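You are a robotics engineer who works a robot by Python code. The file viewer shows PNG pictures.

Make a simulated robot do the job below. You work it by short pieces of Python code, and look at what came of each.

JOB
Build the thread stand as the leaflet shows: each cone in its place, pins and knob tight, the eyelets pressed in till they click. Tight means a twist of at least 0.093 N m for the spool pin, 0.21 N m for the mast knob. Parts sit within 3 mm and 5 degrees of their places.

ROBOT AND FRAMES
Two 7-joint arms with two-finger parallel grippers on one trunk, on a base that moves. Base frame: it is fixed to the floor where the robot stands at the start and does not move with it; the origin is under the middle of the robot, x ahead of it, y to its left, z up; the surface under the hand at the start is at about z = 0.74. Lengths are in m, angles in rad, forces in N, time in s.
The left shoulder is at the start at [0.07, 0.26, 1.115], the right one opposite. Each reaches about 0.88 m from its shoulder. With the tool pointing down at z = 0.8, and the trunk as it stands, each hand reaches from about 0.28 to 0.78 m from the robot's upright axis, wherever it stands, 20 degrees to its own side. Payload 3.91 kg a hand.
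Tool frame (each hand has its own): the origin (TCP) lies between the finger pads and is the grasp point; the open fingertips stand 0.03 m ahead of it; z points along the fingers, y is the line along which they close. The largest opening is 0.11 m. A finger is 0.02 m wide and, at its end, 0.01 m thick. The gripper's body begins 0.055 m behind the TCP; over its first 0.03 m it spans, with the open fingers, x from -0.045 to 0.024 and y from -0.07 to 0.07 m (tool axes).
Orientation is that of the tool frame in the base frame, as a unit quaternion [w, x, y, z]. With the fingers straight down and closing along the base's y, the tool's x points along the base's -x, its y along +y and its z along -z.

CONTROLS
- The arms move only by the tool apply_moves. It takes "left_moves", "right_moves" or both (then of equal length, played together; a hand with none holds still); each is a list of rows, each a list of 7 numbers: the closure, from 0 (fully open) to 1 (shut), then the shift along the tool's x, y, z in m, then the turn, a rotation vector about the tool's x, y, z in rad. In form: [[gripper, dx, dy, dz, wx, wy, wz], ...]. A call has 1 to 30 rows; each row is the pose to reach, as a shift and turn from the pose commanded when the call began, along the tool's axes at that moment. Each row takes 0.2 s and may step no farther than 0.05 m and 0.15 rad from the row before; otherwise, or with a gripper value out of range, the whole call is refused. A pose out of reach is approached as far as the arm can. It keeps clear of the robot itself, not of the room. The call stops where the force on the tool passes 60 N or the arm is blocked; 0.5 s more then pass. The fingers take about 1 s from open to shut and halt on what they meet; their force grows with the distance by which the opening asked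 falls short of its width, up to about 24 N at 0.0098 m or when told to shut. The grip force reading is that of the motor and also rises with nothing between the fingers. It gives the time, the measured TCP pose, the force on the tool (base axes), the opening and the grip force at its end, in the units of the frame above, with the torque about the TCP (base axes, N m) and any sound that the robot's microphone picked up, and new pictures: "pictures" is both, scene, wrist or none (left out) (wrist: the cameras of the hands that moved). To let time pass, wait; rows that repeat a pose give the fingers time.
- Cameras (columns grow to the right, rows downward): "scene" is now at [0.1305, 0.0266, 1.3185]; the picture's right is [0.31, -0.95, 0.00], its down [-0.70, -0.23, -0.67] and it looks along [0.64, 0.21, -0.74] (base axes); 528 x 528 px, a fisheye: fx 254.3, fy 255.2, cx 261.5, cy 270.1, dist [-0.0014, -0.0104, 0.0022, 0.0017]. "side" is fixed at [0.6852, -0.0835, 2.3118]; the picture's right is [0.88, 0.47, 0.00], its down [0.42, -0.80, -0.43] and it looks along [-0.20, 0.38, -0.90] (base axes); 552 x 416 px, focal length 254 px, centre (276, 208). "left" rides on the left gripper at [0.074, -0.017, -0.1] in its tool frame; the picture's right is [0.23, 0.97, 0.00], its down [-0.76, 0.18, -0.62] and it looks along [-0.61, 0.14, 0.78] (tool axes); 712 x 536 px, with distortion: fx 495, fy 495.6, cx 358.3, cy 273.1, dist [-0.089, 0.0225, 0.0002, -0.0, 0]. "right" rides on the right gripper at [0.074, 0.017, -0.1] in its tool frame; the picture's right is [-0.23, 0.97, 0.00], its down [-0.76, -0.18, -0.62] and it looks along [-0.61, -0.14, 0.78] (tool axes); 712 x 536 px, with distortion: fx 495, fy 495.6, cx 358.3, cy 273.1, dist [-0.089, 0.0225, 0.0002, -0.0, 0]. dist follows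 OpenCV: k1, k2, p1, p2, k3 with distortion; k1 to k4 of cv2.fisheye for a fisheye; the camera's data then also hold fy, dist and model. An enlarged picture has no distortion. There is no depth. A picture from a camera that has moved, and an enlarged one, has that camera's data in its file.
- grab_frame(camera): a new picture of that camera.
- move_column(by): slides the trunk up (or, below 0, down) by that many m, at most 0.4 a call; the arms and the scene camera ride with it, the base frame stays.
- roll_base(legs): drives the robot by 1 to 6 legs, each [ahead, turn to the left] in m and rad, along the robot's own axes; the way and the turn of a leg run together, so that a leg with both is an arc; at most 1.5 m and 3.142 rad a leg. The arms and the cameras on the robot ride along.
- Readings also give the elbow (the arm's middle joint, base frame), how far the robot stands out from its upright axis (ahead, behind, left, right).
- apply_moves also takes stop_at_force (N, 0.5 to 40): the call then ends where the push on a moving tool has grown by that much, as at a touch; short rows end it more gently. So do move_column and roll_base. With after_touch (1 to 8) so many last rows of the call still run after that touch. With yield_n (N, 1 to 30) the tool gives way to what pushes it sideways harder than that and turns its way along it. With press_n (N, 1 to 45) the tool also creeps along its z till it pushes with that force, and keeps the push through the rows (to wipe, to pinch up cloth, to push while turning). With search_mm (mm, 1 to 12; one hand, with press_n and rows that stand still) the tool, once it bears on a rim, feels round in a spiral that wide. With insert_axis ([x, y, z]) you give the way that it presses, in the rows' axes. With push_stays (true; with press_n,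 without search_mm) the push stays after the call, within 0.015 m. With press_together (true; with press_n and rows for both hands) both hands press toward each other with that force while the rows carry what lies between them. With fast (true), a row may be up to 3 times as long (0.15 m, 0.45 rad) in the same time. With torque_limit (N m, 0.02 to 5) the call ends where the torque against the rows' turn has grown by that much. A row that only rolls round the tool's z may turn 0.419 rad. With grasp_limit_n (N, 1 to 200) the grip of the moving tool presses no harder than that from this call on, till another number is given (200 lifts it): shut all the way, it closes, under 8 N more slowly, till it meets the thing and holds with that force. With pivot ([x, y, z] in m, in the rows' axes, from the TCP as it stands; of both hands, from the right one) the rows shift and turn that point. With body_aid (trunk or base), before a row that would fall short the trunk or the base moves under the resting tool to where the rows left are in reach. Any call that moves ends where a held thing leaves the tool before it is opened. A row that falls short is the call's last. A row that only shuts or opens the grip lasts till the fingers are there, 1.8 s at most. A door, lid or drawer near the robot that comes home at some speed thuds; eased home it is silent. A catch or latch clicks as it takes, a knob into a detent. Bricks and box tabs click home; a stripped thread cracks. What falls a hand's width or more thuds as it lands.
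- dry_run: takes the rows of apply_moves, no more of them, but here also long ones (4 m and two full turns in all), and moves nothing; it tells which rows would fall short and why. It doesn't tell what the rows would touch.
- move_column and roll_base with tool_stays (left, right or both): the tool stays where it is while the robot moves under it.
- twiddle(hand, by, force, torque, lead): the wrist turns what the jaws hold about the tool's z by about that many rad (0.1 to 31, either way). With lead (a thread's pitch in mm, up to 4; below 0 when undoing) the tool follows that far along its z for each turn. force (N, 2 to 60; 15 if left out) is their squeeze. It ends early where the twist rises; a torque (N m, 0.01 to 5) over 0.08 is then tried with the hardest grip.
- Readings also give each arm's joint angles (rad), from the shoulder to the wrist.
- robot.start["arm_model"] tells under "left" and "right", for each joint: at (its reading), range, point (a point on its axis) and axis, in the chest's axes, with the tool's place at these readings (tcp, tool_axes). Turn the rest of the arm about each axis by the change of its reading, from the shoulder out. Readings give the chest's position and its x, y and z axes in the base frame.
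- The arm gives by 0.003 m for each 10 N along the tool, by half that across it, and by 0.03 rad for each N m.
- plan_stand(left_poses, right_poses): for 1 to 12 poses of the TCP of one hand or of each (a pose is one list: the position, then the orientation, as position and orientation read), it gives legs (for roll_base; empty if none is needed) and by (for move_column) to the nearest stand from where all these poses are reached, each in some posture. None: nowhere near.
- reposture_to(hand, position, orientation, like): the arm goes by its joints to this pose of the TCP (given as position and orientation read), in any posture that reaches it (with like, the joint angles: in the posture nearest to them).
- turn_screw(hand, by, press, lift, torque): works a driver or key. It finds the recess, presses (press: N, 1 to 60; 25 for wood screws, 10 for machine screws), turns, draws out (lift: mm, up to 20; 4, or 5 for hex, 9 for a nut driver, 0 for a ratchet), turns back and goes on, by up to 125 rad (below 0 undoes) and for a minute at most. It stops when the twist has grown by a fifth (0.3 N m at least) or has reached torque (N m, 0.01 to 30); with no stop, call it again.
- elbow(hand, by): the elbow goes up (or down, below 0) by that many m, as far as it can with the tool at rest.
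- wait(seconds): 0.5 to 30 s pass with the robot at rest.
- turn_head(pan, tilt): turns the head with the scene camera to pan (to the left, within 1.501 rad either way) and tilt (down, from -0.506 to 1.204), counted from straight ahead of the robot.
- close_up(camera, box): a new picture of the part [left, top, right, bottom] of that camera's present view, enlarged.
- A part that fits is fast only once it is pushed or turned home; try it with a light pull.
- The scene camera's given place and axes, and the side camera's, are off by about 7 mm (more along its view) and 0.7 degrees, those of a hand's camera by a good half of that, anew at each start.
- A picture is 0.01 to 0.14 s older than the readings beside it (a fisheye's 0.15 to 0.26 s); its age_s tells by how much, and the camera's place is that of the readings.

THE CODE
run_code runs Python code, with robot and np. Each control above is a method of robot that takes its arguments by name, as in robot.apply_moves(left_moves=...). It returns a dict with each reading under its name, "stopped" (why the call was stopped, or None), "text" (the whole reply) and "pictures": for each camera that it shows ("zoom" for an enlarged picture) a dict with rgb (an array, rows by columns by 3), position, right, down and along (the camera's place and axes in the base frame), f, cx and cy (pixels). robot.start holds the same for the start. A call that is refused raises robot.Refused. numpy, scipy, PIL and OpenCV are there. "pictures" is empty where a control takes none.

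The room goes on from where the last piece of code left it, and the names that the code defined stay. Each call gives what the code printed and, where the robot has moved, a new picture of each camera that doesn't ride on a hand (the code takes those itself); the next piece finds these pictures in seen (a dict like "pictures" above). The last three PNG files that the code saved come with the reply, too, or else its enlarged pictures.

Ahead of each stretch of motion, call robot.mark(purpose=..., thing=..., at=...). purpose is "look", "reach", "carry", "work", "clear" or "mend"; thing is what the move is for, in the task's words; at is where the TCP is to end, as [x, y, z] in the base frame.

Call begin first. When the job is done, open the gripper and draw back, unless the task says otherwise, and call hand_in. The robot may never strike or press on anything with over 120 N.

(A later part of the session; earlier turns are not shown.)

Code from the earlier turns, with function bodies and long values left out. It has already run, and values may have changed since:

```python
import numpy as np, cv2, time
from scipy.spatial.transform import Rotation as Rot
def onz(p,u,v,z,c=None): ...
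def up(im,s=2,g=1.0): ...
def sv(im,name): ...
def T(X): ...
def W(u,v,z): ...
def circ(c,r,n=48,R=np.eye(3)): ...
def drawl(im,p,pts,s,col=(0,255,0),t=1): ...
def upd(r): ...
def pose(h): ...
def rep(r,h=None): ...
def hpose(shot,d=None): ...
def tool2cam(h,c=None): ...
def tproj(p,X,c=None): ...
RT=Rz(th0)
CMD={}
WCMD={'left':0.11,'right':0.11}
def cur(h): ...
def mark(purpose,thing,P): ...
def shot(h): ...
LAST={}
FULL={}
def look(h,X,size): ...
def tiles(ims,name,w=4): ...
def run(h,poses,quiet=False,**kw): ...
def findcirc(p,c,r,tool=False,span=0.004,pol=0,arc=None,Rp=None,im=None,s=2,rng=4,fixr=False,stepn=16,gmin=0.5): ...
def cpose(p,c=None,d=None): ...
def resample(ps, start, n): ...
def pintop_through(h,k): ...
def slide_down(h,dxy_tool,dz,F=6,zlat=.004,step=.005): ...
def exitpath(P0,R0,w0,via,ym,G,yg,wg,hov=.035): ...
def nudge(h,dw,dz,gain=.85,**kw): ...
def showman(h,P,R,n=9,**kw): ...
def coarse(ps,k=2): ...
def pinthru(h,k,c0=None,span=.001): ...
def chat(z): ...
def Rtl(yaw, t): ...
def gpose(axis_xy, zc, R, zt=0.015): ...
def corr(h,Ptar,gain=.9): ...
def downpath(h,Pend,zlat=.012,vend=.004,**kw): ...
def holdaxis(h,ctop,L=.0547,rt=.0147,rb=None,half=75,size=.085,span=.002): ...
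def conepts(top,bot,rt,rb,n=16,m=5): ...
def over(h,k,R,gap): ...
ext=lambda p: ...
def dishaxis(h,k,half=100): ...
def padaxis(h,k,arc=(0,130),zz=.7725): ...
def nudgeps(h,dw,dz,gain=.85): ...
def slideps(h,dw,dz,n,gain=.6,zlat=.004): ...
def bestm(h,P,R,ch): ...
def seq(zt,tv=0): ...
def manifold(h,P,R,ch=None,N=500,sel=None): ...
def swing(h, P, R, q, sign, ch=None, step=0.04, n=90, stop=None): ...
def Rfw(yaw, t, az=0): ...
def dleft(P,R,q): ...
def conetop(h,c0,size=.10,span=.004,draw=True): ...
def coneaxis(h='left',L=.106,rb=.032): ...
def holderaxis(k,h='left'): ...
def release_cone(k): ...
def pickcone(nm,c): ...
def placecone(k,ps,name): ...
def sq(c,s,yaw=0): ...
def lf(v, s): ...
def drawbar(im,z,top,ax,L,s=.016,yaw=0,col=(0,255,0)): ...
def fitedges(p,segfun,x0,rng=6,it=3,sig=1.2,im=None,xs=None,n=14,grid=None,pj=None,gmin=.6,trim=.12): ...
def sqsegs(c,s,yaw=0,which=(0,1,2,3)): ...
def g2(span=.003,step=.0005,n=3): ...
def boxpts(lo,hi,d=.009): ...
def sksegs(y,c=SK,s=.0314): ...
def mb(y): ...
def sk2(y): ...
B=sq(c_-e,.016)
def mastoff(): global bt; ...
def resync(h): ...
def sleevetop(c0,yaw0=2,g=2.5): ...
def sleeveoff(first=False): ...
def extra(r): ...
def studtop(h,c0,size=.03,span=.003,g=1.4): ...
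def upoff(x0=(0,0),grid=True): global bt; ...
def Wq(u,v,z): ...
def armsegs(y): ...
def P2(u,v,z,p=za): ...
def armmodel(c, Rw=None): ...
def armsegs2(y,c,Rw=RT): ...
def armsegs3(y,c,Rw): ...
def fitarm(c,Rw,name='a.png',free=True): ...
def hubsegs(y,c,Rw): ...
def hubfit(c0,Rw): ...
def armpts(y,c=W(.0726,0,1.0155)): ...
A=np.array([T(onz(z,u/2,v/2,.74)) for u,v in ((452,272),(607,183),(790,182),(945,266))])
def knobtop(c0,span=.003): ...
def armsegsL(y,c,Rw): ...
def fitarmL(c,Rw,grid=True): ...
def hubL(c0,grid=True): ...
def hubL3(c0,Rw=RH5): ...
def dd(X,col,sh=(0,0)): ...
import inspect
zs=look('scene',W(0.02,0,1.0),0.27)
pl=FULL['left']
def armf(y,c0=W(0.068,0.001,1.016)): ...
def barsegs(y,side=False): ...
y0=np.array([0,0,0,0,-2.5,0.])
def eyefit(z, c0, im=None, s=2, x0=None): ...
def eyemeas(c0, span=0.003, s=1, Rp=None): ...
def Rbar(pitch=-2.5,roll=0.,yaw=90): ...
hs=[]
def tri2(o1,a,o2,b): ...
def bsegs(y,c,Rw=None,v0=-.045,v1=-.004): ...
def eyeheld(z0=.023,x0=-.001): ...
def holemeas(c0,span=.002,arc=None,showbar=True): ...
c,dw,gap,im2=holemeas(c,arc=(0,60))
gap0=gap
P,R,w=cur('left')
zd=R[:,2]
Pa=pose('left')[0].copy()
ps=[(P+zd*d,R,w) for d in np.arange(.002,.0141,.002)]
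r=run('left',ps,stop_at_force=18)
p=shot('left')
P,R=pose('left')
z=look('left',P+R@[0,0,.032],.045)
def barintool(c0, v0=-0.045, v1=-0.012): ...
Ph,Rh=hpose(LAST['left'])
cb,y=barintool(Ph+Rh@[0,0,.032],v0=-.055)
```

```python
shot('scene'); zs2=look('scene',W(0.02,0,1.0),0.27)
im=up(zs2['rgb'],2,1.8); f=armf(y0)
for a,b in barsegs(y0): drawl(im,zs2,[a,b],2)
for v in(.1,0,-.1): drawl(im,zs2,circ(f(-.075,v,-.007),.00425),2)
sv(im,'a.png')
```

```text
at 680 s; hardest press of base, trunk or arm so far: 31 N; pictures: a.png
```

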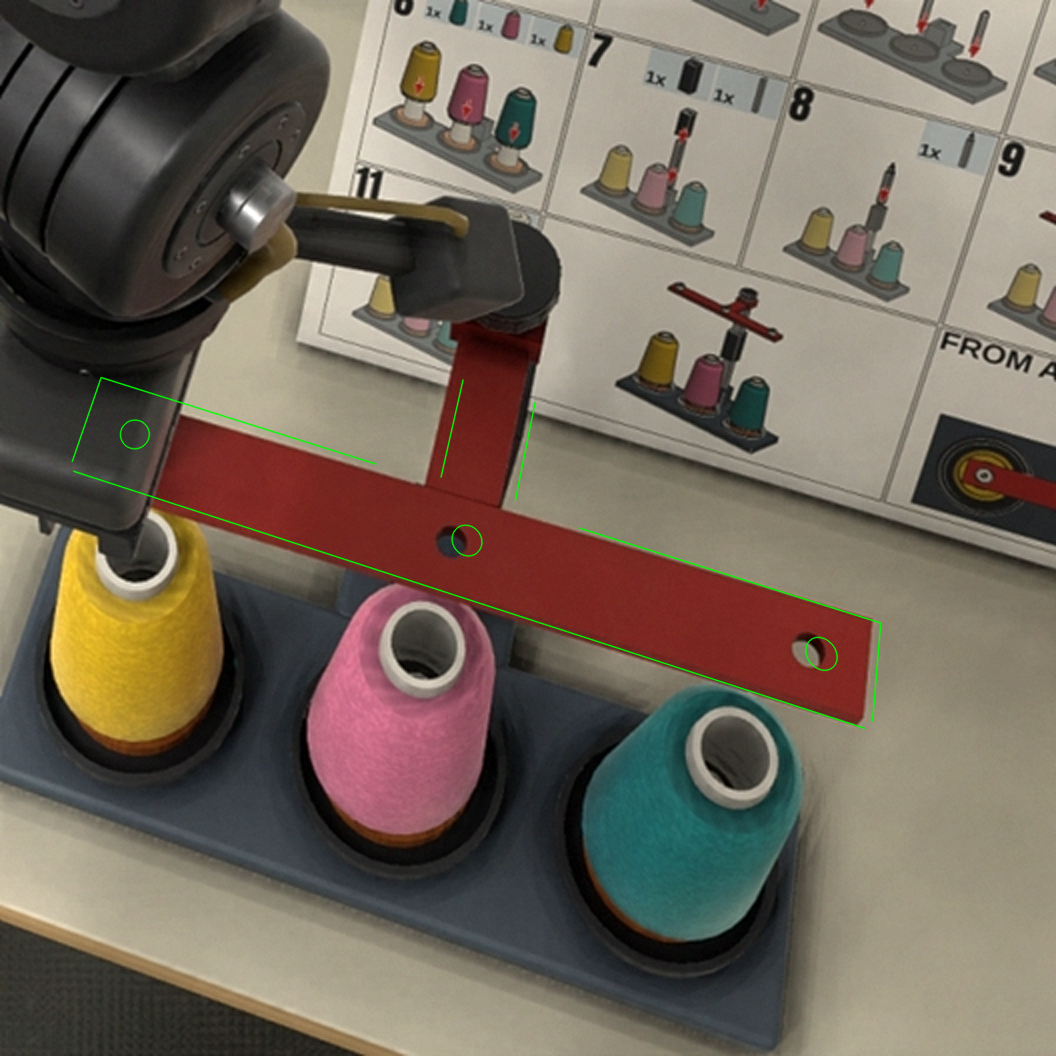

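```python
P,R=pose('left'); Pa=P.copy(); print((RT.T@R).round(2))
g=1-0.003/0.11
full=np.array([-0.002,0,0,np.radians(1.3),np.radians(2.0),0])
rows=[[g,*(full*k)] for k in (.3,.6,.85,1,1,1,1,1)]
mark('work','eyelet',Pa+R@[0,0,.003])
r=upd(robot.apply_moves(left_moves=rows,press_n=28,pivot=[0,0,0.035])); CMD['left']=None
rep(r,'left'); extra(r); print([l for l in r['text'].split('\n') if 'sound' in l or 'click' in l or 'mean' in l])
print('went',(RT.T@(pose('left')[0]-Pa)*1e3).round(1))
p=shot('left'); Ph,Rh=hpose(LAST['left']); cb,y=barintool(Ph+Rh@[0,0,.0315],v0=-.055)
res,im=eyeheld()
tiles([p['rgb'],im],'t.png',2)
```

```text
[[-0.   -1.    0.04]
 [-1.    0.    0.01]
 [-0.01 -0.04 -1.  ]]
t 682.1 stopped: None
  left T [-0.011   0.1106  1.0223] yaw 89.8 zdir [ 0.0719 -0.0273 -0.997 ] w 0.0145 gf 23.7 F [-9.2, 12.0, 25.4] M [0.1, -0.08, 0.07]
    q [1.511, 0.216, -2.035, 2.218, -1.215, -0.405, -1.173] el [0.082 0.306 1.372]
  * left joints allow a turn about the tool's z of : [1.745, -4.189]
  * hardest press of base, trunk or arm so far : 31 N
  * stops so far : 1
[]
['left_mean force: [-9.13, 10.28, 23.49]', 'right_mean force: [0.02, -0.07, 0.04]']
went [-2.9  5.5 -7.1]
bar [-0.0084  0.1089  0.9914] roll -1.9 yaw -0.8 76 0.12 in tool [-0.   0.4 31.7]
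under [-0.27  0.15 31.  ] 32 0.53
cyl [-0.54  0.23 23.  ] 32 0.38
cylN [-0.9   0.42 23.  ] 29 0.83
flat [-0.39  0.04 21.  ] 29 1.19
at 682 s; hardest press of base, trunk or arm so far: 31 N; pictures: scene, side, t.png
```

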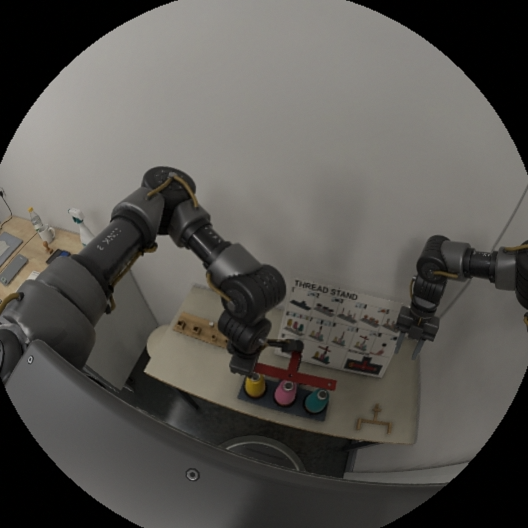

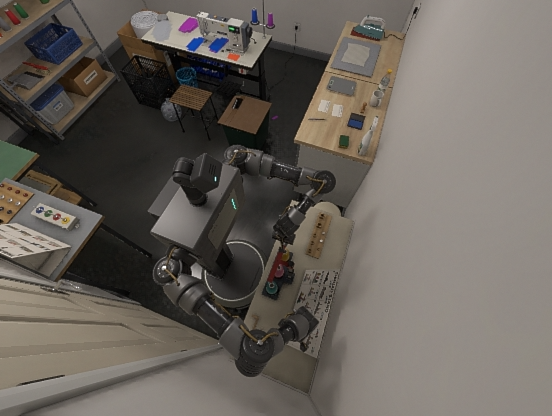

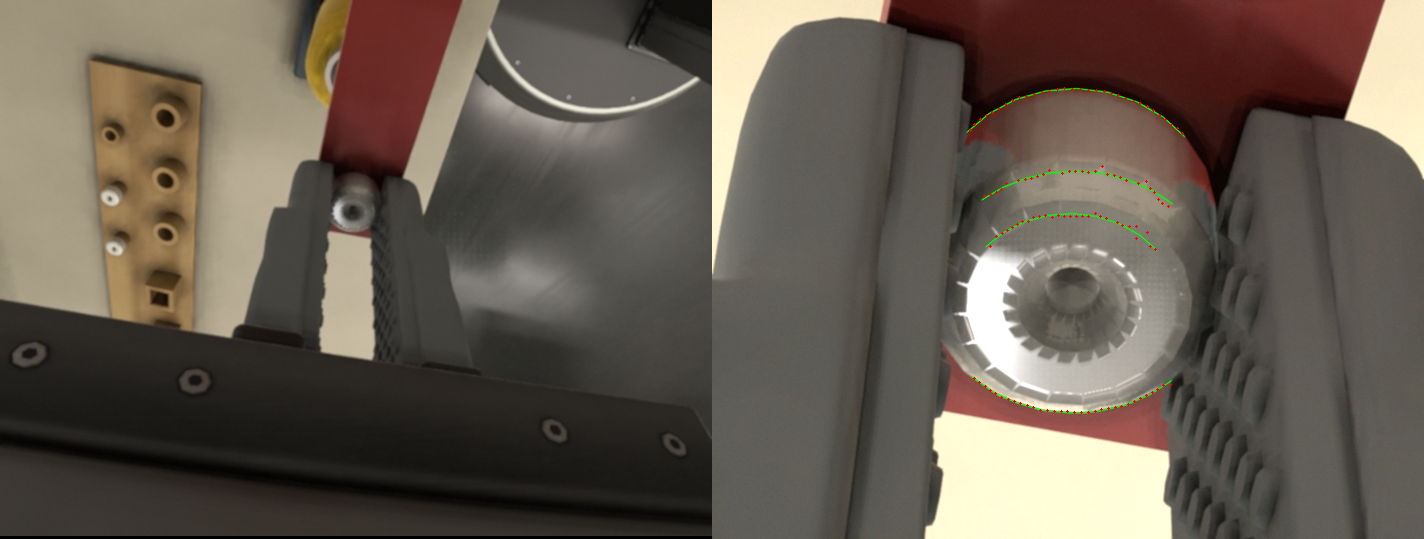

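```python
Ph,Rh=hpose(LAST['left'])
za=look('left',Ph+Rh@[0.008,-0.009,.030],.016); zb=look('left',Ph+Rh@[0.008,0.009,.030],.016)
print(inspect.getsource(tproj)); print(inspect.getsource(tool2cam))
A=up(za['rgb'],1,2.2); B=up(zb['rgb'],1,2.2)
tiles([A,B],'t.png',2)
im=cv2.resize(up(pl['rgb'],1,1.6)[120:260,200:520],None,fx=4,fy=4,interpolation=cv2.INTER_CUBIC); im2=cv2.resize(up(p['rgb'],1,1.6)[120:260,200:520],None,fx=4,fy=4,interpolation=cv2.INTER_CUBIC)
sv(np.vstack([im,im2]),'a.png')
```

```text
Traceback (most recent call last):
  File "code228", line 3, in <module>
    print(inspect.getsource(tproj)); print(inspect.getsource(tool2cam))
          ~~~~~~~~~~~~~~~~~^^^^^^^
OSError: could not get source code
at 682 s; hardest press of base, trunk or arm so far: 31 N; pictures: 1023_zoom.png, 1024_zoom.png
```

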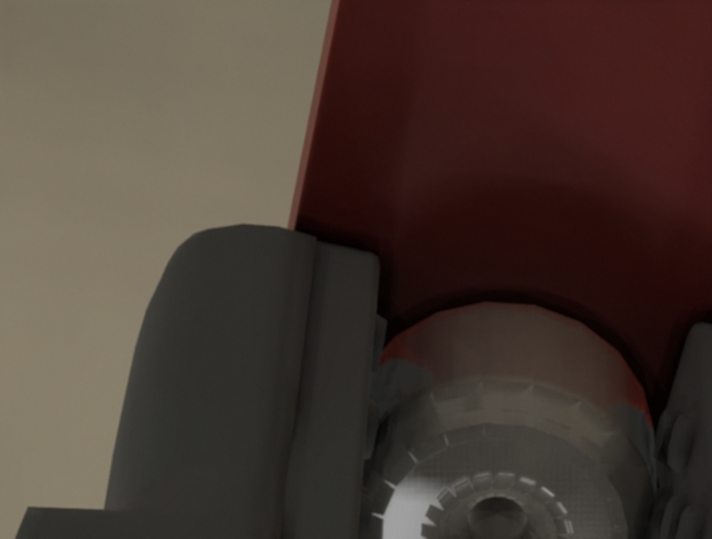

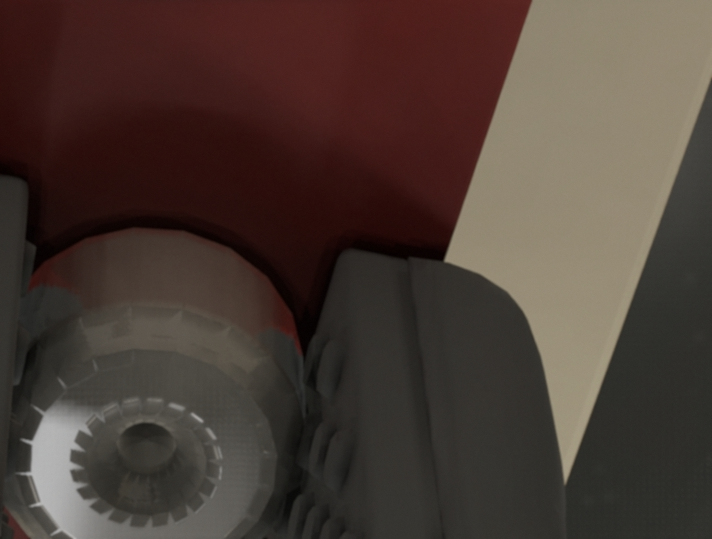

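```python
im=cv2.resize(up(pl['rgb'],1,1.6)[130:230,220:500],None,fx=5,fy=5,interpolation=cv2.INTER_CUBIC); im2=cv2.resize(up(p['rgb'],1,2.0)[130:230,220:500],None,fx=5,fy=5,interpolation=cv2.INTER_CUBIC)
sv(np.vstack([im,im2]),'a.png')
def tray(p,u,v):
    Ph,Rh=hpose(p['shot']); o=cpose(p)[0]; X=onz(p,u,v,0.9); d=Rh.T@(X-o); return Rh.T@(o-Ph),d/d[2]
for nm,pp,u,v in (('L corner',za,378,257),('L seam',za,315,237),('R corner',zb,342,251),('R seam',zb,408,258)):
    o,d=tray(pp,u,v); print(nm,[((o+d*(zz-o[2]))*1e3).round(2) for zz in(.030,.032)])
```

```text
L corner [array([ 9.  , -8.14, 30.  ]), array([ 7.99, -8.03, 32.  ])]
L seam [array([  9.36, -11.39,  30.  ]), array([  8.35, -11.32,  32.  ])]
R corner [array([ 8.93,  8.09, 30.  ]), array([ 7.93,  8.45, 32.  ])]
R seam [array([ 9.31, 11.44, 30.  ]), array([ 8.31, 11.86, 32.  ])]
at 682 s; hardest press of base, trunk or arm so far: 31 N; pictures: a.png
```

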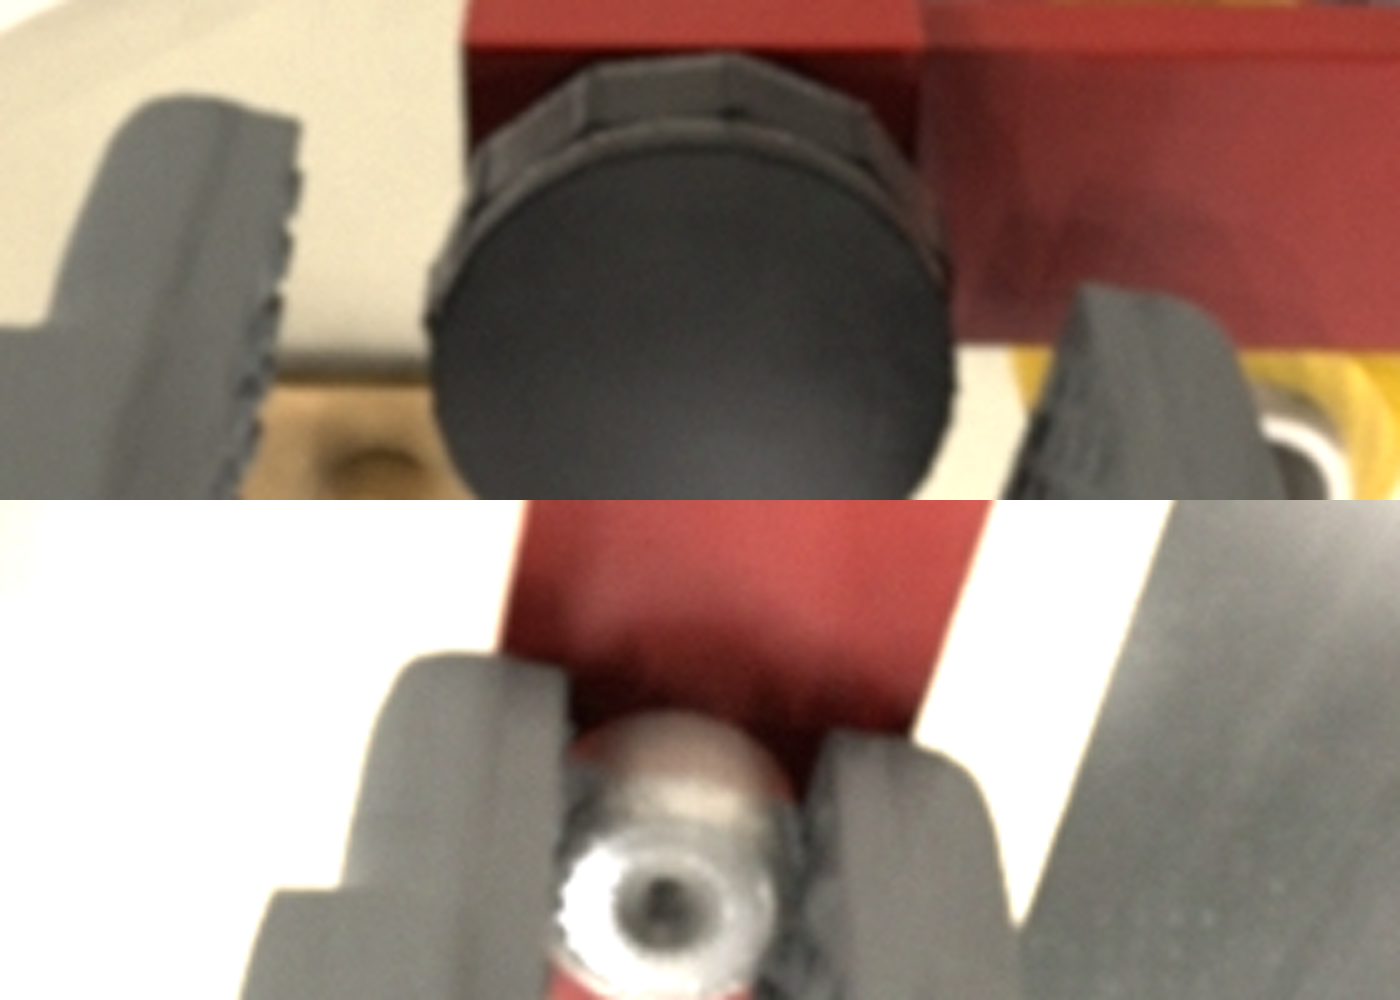

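```python
def sep(pp,a,b,zz):
    X=[]
    for u,v in(a,b):
        o,d=tray(pp,u,v); X.append(o+d*(zz-o[2]))
    return X[1][1]-X[0][1],X
for zz in(.028,.030,.032):
    s1,X1=sep(pl,(280.2,154.2),(435.8,186.8),zz); s2,X2=sep(p,(333.6,164.0),(386.6,176.2),zz)
    print(zz,'open %.2f closed %.2f diff %.2f (want 31.6)'%(s1*1e3,s2*1e3,(s1-s2)*1e3),np.round(np.array(X1)*1e3,1).tolist(),np.round(np.array(X2)*1e3,1).tolist())
```

```text
0.028 open 46.83 closed 16.03 diff 30.81 (want 31.6) [[9.8, -23.6, 28.0], [9.9, 23.2, 28.0]] [[10.2, -8.1, 28.0], [9.9, 7.9, 28.0]]
0.03 open 47.55 closed 16.27 diff 31.28 (want 31.6) [[8.8, -23.7, 30.0], [8.9, 23.8, 30.0]] [[9.2, -8.0, 30.0], [8.9, 8.3, 30.0]]
0.032 open 48.26 closed 16.51 diff 31.74 (want 31.6) [[7.8, -23.9, 32.0], [7.8, 24.4, 32.0]] [[8.2, -7.9, 32.0], [7.9, 8.6, 32.0]]
at 682 s; hardest press of base, trunk or arm so far: 31 N; pictures: none, as the robot has not moved
```

```python
P,R=pose('left'); Pa=P.copy()
full=np.array([0.002,0,-0.020,np.radians(-1.3),np.radians(-2.0),0])
rows=[[g,*(full*k)] for k in (.2,.45,.7,.9,1)]
mark('work','eyelet',W(-0.008,0.1015,1.035))
r=upd(robot.apply_moves(left_moves=rows,pivot=[0,0,0.035])); CMD['left']=None
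rep(r,'left'); extra(r)
p=shot('left'); Ph,Rh=hpose(LAST['left']); cb,y=barintool(Ph+Rh@[0,0,.0315],v0=-.055)
res,im=eyeheld()
tiles([p['rgb'],im],'t.png',2)
```

```text
t 683.3 stopped: None
  left T [-0.0078  0.1035  1.0347] yaw 89.8 zdir [ 0.0523 -0.002  -0.9986] w 0.0146 gf 23.9 F [-0.9, -0.7, 0.9] M [-0.03, 0.02, 0.0]
    q [1.543, 0.188, -2.016, 2.213, -1.237, -0.333, -1.143] el [0.085 0.293 1.386]
  * left joints allow a turn about the tool's z of : [1.745, -4.014]
  * hardest press of base, trunk or arm so far : 31 N
  * stops so far : 1
[]
bar [-0.0056  0.1036  1.003 ] roll 1.4 yaw -0.7 77 0.09 in tool [ 0.   0.4 31.6]
under [-0.27  0.13 31.  ] 32 0.52
cyl [-0.55  0.2  23.  ] 32 0.39
cylN [-0.04  0.06 23.  ] 31 0.9
flat [-0.47 -0.01 21.  ] 27 1.45
at 683 s; hardest press of base, trunk or arm so far: 31 N; pictures: scene, side, t.png
```

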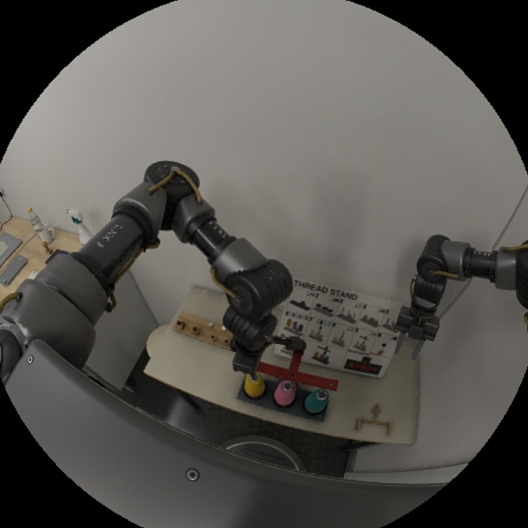

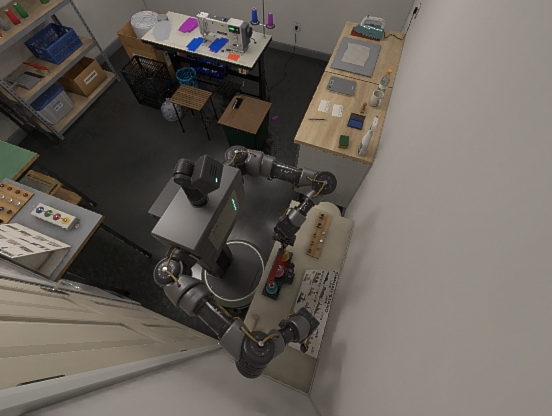

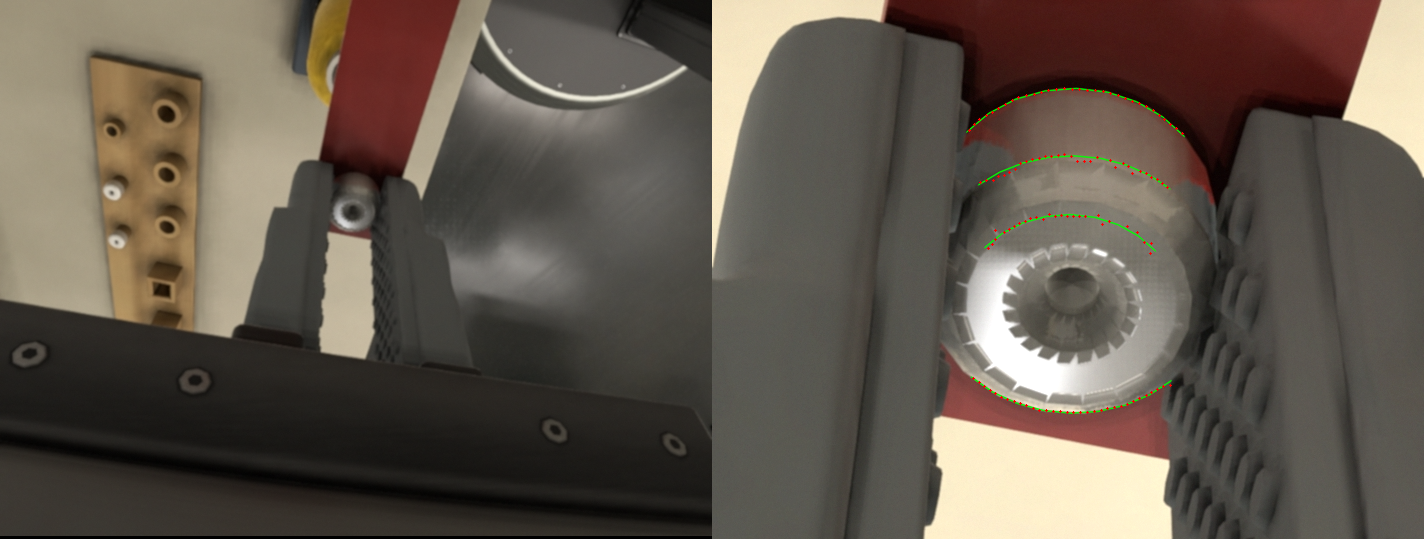

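```python
resync('left') if False else None
P,R=pose('left'); CMD['left']=(P,R); WCMD['left']=0.003; zd=R[:,2]
mark('work','eyelet',P-zd*.017)
r=run('left',[(P,R,0.024),(P-zd*.006,R,0.024),(P-zd*.013,R,0.024),(P-zd*.017,R,0.024)]); extra(r)
p=shot('left'); Ph,Rh=hpose(LAST['left']); cb,y=barintool(Ph+Rh@[0,0,.0485],v0=-.055,v1=-.005)
res,im=eyeheld(z0=.040)
z=look('left',cb+[0,0,.003],.04)
tiles([up(z['rgb'],1,1.6),im],'t.png',2)
```

```text
t 685.0 stopped: None
  left T [-0.0101  0.1031  1.0504] yaw 89.8 zdir [ 0.0468  0.0012 -0.9989] w 0.0238 gf 0.1 F [-0.5, -0.1, 0.5] M [-0.02, 0.02, -0.02]
    q [1.597, 0.164, -2.065, 2.229, -1.178, -0.311, -1.121] el [0.086 0.286 1.412]
  * left joints allow a turn about the tool's z of : [1.92, -4.014]
  * hardest press of base, trunk or arm so far : 31 N
  * stops so far : 1
    off cmd mm [-1.4 -0.4 -1.3] mrad [3.2 5.5 0.1]
[]
bar [-0.0067  0.1032  1.001 ] roll 1.5 yaw -1.0 74 0.07 in tool [ 0.  -0.1 49.6]
under [-1.38 -0.34 48.  ] 32 0.44
cyl [-1.57 -0.28 40.  ] 32 0.41
cylN [-1.47 -0.51 40.  ] 32 2.74
flat [-1.73 -0.35 38.  ] 32 0.35
at 685 s; hardest press of base, trunk or arm so far: 31 N; pictures: scene, side, t.png
```

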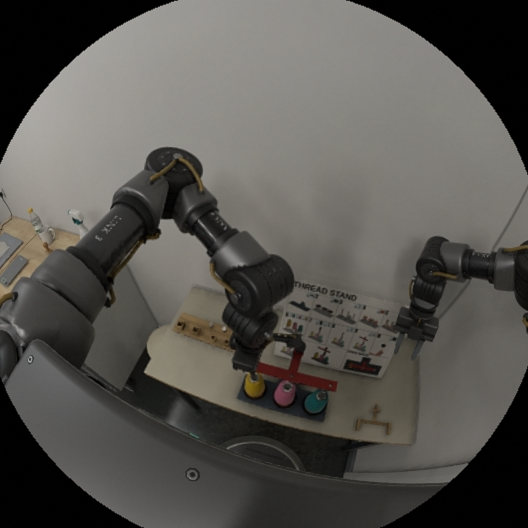

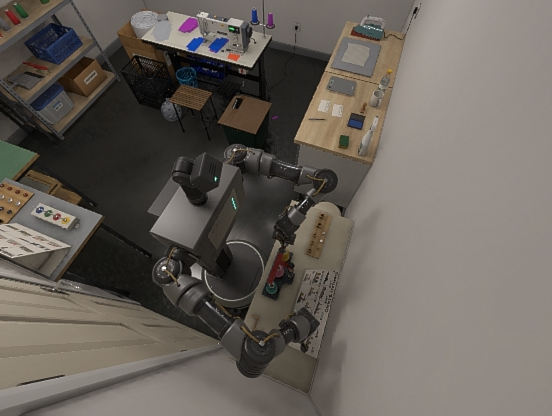

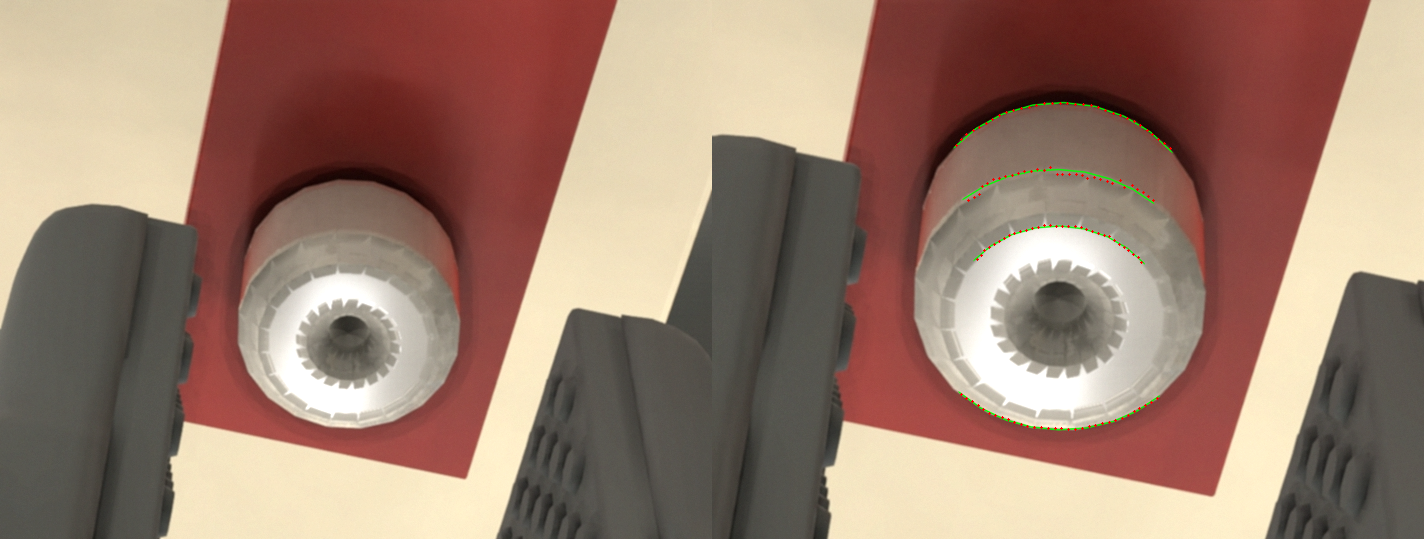

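```python
def eyeseat(cb,sgn=1,name=None):
    # cb: point on the bar's top plane near the eyelet. Distance from the head's underside circle (laid on that plane) to the bar's end
    z=look('left',cb+[0,0,.003],.04); im=up(z['rgb'],1,1.6); o=cpose(z)[0]; Rr=RT@Rot.from_rotvec(np.radians([0,-2.5,-.7])).as_matrix()
    cu,ru,n,_=findcirc(z,cb,.00795,span=.003,arc=(0,60),im=im,s=1,rng=5,fixr=True,Rp=Rr)
    f=lambda u,v:cu+Rr@np.array([u,v,0])
    y,n2,e=fitedges(z,lambda y:[(f(-.012,sgn*y[0]),f(-.005,sgn*y[0])),(f(.005,sgn*y[0]),f(.012,sgn*y[0]))],[.015],grid=[np.array([d]) for d in np.arange(-.003,.003,.0002)],rng=5,im=im)
    y2,n3,e3=fitedges(z,lambda y:[(f(y[0],-.015),f(y[0],-.006)),(f(y[1],-.015),f(y[1],.01))],[.013,-.013],rng=8,im=im)
    print('under on plane',T(cu),'to end %.2f'%(y[0]*1e3),n2,round(e,2),'edges',(y2*1e3).round(2)); return cu,im
cu,im=eyeseat(cb)
# hole to end distance from the earlier scene picture (right end, scaled by the hole spacing)
Rr=RT@Rot.from_rotvec(np.radians([0,-2.5,0])).as_matrix(); f=lambda u,v:hs[2]+Rr@np.array([u,v,0]); im3=up(zs['rgb'],1,1.6)
y,n,e=fitedges(zs,lambda y:[(f(-.011,-y[0]),f(.011,-y[0]))],[.016],rng=4,sig=.7,im=im3); print('hole->end (scene)',y,n,e)
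tiles([im,im3],'t.png',2)
```

```text
under on plane [-0.0066  0.1053  1.001 ] to end 15.35 26 0.14 edges [ 13.01 -13.15]
hole->end (scene) [0.0159] 14 0.08222127499392287
at 685 s; hardest press of base, trunk or arm so far: 31 N; pictures: t.png
```

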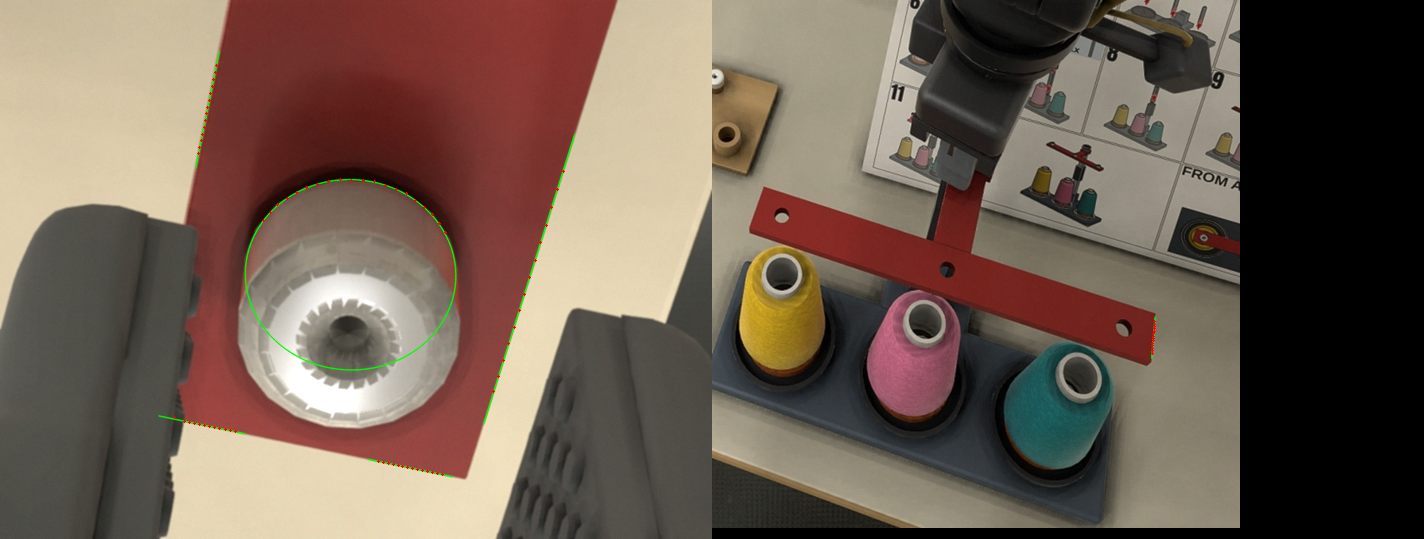

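```python
resync('left'); P,R,w=cur('left'); zd=R[:,2]; d=R@[-0.0014,-0.0003,0]
mark('work','eyelet',P+d+zd*.008)
r=run('left',[(P+d*.5+zd*.001,R,0.0),(P+d+zd*.003,R,0.0),(P+d+zd*.004,R,0.0)],quiet=True)
P,R,w=cur('left')
r=run('left',[(P+zd*k,R,0.0) for k in(.002,.004,.006,.008)],stop_at_force=2.5); extra(r)
p=shot('left'); Ph,Rh=hpose(LAST['left']); cb,y=barintool(Ph+Rh@[0,0,.042],v0=-.055,v1=-.012)
z=look('left',cb+[0,0,.008],.045)
tiles([p['rgb'],up(z['rgb'],1,1.6)],'t.png',2)
```

```text
t 687.4 stopped: stopped in row 4 (left hand): the force on the tool changed by as much as was asked; the commanded pose now lies on the row's line, as far along as the tool got
  left T [-0.008   0.1047  1.0418] yaw 89.8 zdir [ 0.0468  0.0012 -0.9989] w 0.0 gf 18.8 F [-0.3, -0.2, 0.3] M [0.02, -0.03, 0.0]
    q [1.583, 0.169, -2.07, 2.213, -1.176, -0.321, -1.141] el [0.088 0.29  1.407]
  * left joints allow a turn about the tool's z of : [1.745, -4.014]
  * heard : snap
  * hardest press of base, trunk or arm so far : 31 N
  * stops so far : 1
    off cmd mm [1.2 0.2 3.4] mrad [3.2 5.5 0.1]
['heard: snap', "stopped in row 4 (left hand): the force on the tool changed by as much as was asked; the commanded pose now lies on the row's line, as far along as the tool got"]
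bar [-0.0058  0.1043  1.0021] roll 2.7 yaw -1.3 73 0.09 in tool [ 0.   0.9 40.3]
at 687 s; hardest press of base, trunk or arm so far: 31 N; pictures: scene, side, t.png
```

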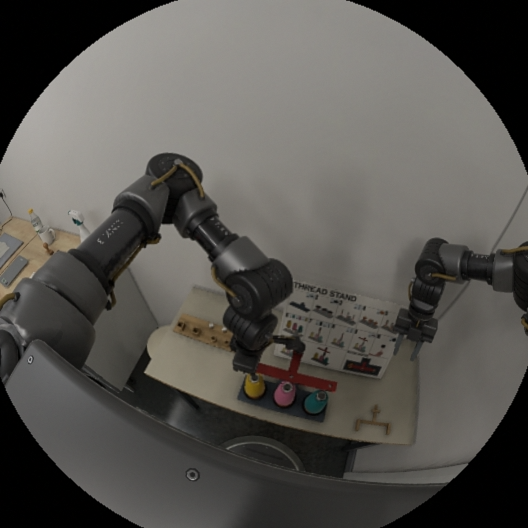

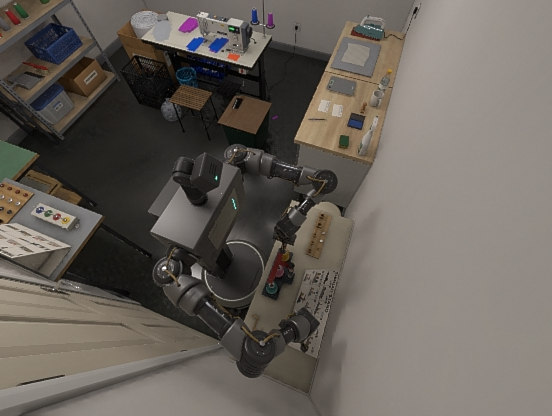

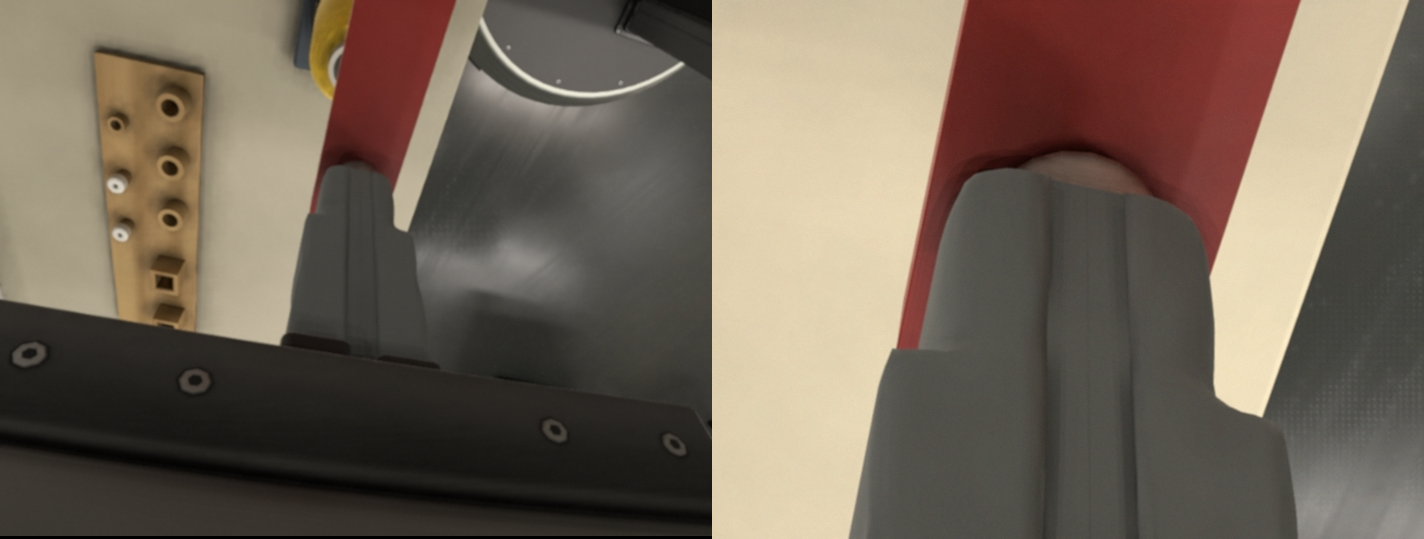

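```python
P,R,w=cur('left'); print(T(P)); zd=R[:,2]; Pm=pose('left')[0]
mark('work','eyelet',Pm+zd*.006)
d=R@[0,0.0007,0]
r=run('left',[(P-zd*.002,R,0.0),(P-zd*.002,R,0.025),(P+d+zd*.002,R,0.025),(P+d+zd*.0045,R,0.025)]); extra(r)
p=shot('left'); Ph,Rh=hpose(LAST['left']); cb,y=barintool(Ph+Rh@[0,0,.036],v0=-.055,v1=-.012)
cu,im=eyeseat(cb); print('eye in tool',Rh.T@(cu-Ph))
sv(im,'t.png')
```

```text
[-0.0094  0.1045  1.0417]
t 688.9 stopped: None
  left T [-0.0072  0.1031  1.0366] yaw 89.8 zdir [ 0.044   0.0014 -0.999 ] w 0.025 gf 0.0 F [0.6, 0.0, 0.1] M [-0.02, 0.01, 0.0]
    q [1.569, 0.168, -2.075, 2.203, -1.175, -0.332, -1.147] el [0.085 0.288 1.401]
  * left joints allow a turn about the tool's z of : [1.745, -4.189]
  * hardest press of base, trunk or arm so far : 31 N
  * stops so far : 1
    off cmd mm [ 2.6 -1.4 -0.6] mrad [3.3 8.3 1.4]
[]
bar [-0.0048  0.1033  1.0018] roll 1.9 yaw -1.2 76 0.1 in tool [-0.  -0.2 36. ]
under on plane [-0.0049  0.1046  1.0018] to end 15.42 28 0.33 edges [ 13.15 -12.91]
eye in tool [-0.0014 -0.      0.036 ]
at 689 s; hardest press of base, trunk or arm so far: 31 N; pictures: scene, side, t.png
```

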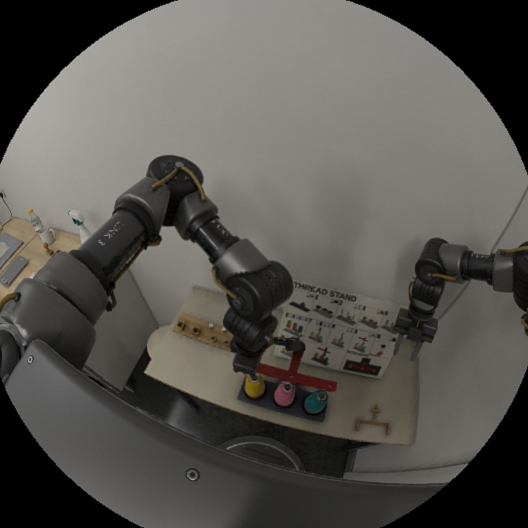

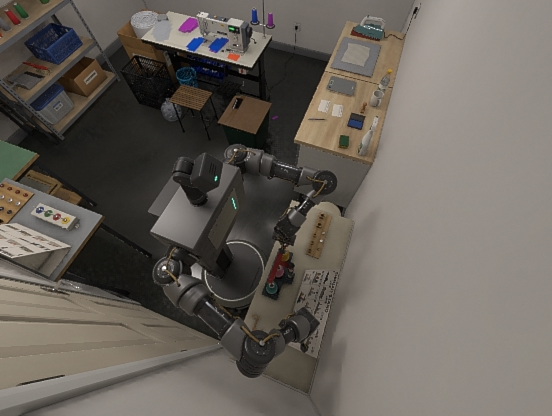

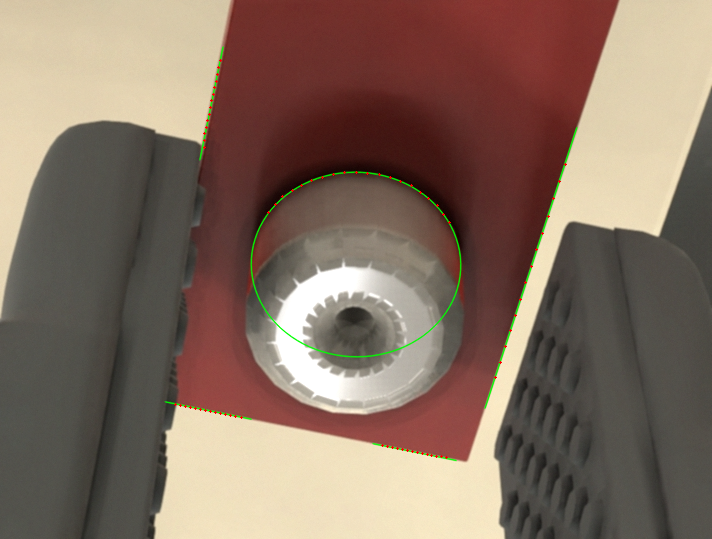

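```python
P,R,w=cur('left'); zd=R[:,2]
mark('work','eyelet',pose('left')[0])
r=run('left',[(P+zd*.002,R,0.02),(P+zd*.002,R,0.006)],quiet=True); rep(r,'left')
p=shot('left'); Ph,Rh=hpose(LAST['left']); cb0,y=barintool(Ph+Rh@[0,0,.034],v0=-.055,v1=-.012); zA=look('left',Ph+Rh@[0,0,.032],.04)
P,R,w=cur('left')
r=run('left',[(P-zd*k,R,w) for k in(.002,.004,.006)],stop_at_force=4); extra(r)
p=shot('left'); Ph,Rh=hpose(LAST['left']); cb1,y=barintool(Ph+Rh@[0,0,.034],v0=-.055,v1=-.012); zB=look('left',Ph+Rh@[0,0,.032],.04)
tiles([up(zA['rgb'],1,1.6),up(zB['rgb'],1,1.6)],'t.png',2)
```

```text
t 689.6 stopped: None
  left T [-0.009   0.1034  1.0373] yaw 89.8 zdir [ 0.0468  0.0012 -0.9989] w 0.0146 gf 20.8 F [1.0, 0.4, 0.2] M [0.03, 0.0, 0.0]
    q [1.564, 0.166, -2.077, 2.199, -1.173, -0.337, -1.15] el [0.086 0.288 1.399]
  * left joints allow a turn about the tool's z of : [1.745, -4.189]
  * hardest press of base, trunk or arm so far : 31 N
  * stops so far : 1
bar [-0.0055  0.1031  1.0031] roll 1.1 yaw -0.7 75 0.1 in tool [-0.  -0.1 34.1]
t 690.7 stopped: None
  left T [-0.0089  0.104   1.041 ] yaw 89.9 zdir [ 0.0468  0.0012 -0.9989] w 0.0146 gf 20.8 F [0.6, 0.2, 0.0] M [0.01, -0.01, 0.03]
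    q [1.578, 0.169, -2.068, 2.213, -1.178, -0.325, -1.14] el [0.086 0.288 1.404]
  * left joints allow a turn about the tool's z of : [1.745, -4.014]
  * heard : pop
  * hardest press of base, trunk or arm so far : 31 N
  * stops so far : 1
    off cmd mm [ 1.1 -0.5 -0.2] mrad [3.1 5.5 2.9]
['heard: pop']
bar [-0.0062  0.1041  1.0015] roll 1.4 yaw -1.0 75 0.09 in tool [ 0.   0.1 40. ]
at 691 s; hardest press of base, trunk or arm so far: 31 N; pictures: scene, side, t.png
```

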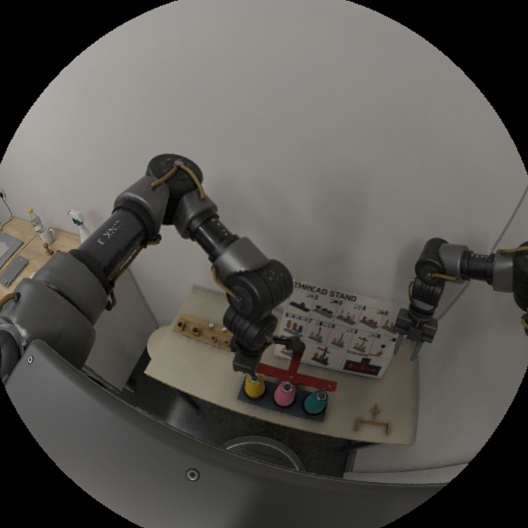

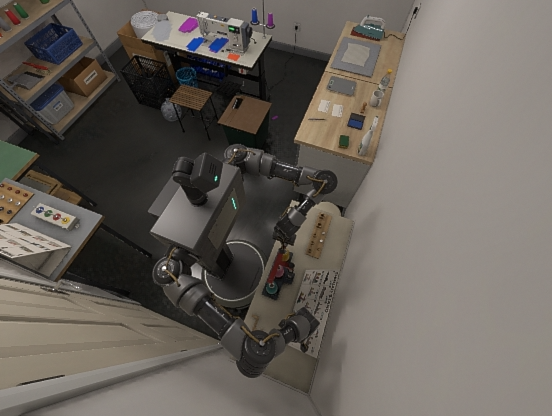

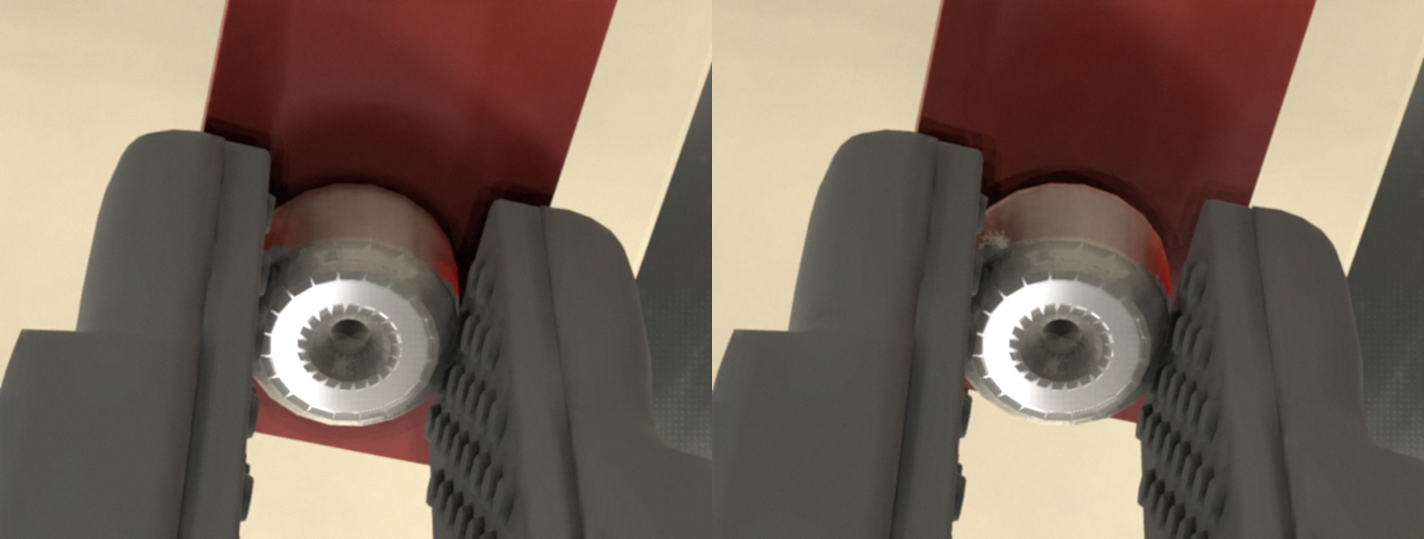

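```python
P,R,w=cur('left'); zd=R[:,2]
mark('work','eyelet',pose('left')[0]-zd*.006)
r=run('left',[(P-zd*.004,R,0.003),(P-zd*.0065,R,0.003)]); extra(r)
shot('left'); res,im=eyeheld(z0=.026,x0=-.001)
ET=np.array([res['under'][0]+(res['under'][0]-res['cyl'][0]-.00018),res['under'][1],0.042])
Ph,Rh=hpose(LAST['left']); c,dw,gap,im2=holemeas(Ph+Rh@[ET[0],0,.046],arc=(0,60))
tiles([im,im2],'t.png',2)
```

```text
t 691.4 stopped: None
  left T [-0.0096  0.1056  1.0488] yaw 89.8 zdir [ 0.0468  0.0012 -0.9989] w 0.0146 gf 20.1 F [-0.7, -0.3, 0.5] M [0.01, 0.01, 0.01]
    q [1.593, 0.171, -2.061, 2.232, -1.185, -0.314, -1.122] el [0.086 0.288 1.412]
  * left joints allow a turn about the tool's z of : [1.745, -4.014]
  * hardest press of base, trunk or arm so far : 31 N
  * stops so far : 1
    off cmd mm [0.8 1.1 1.1] mrad [3.2 5.5 0.1]
[]
under [-1.75 -0.04 34.  ] 32 0.46
cyl [-1.41  0.46 26.  ] 32 0.9
cylN [-2.05 -0.12 26.  ] 32 1.09
flat [-1.88  0.28 24.  ] 23 2.0
bar w 25.65 yaw -0.6 60 0.1 mid u -0.0060 | hole [-0.006   0.1058  1.0013] 60 tool [-1.  -0.8 47.5] | hole-tip (table) mm [ 0.7 -1.3  0. ] gap 5.5
at 691 s; hardest press of base, trunk or arm so far: 31 N; pictures: scene, side, t.png
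```

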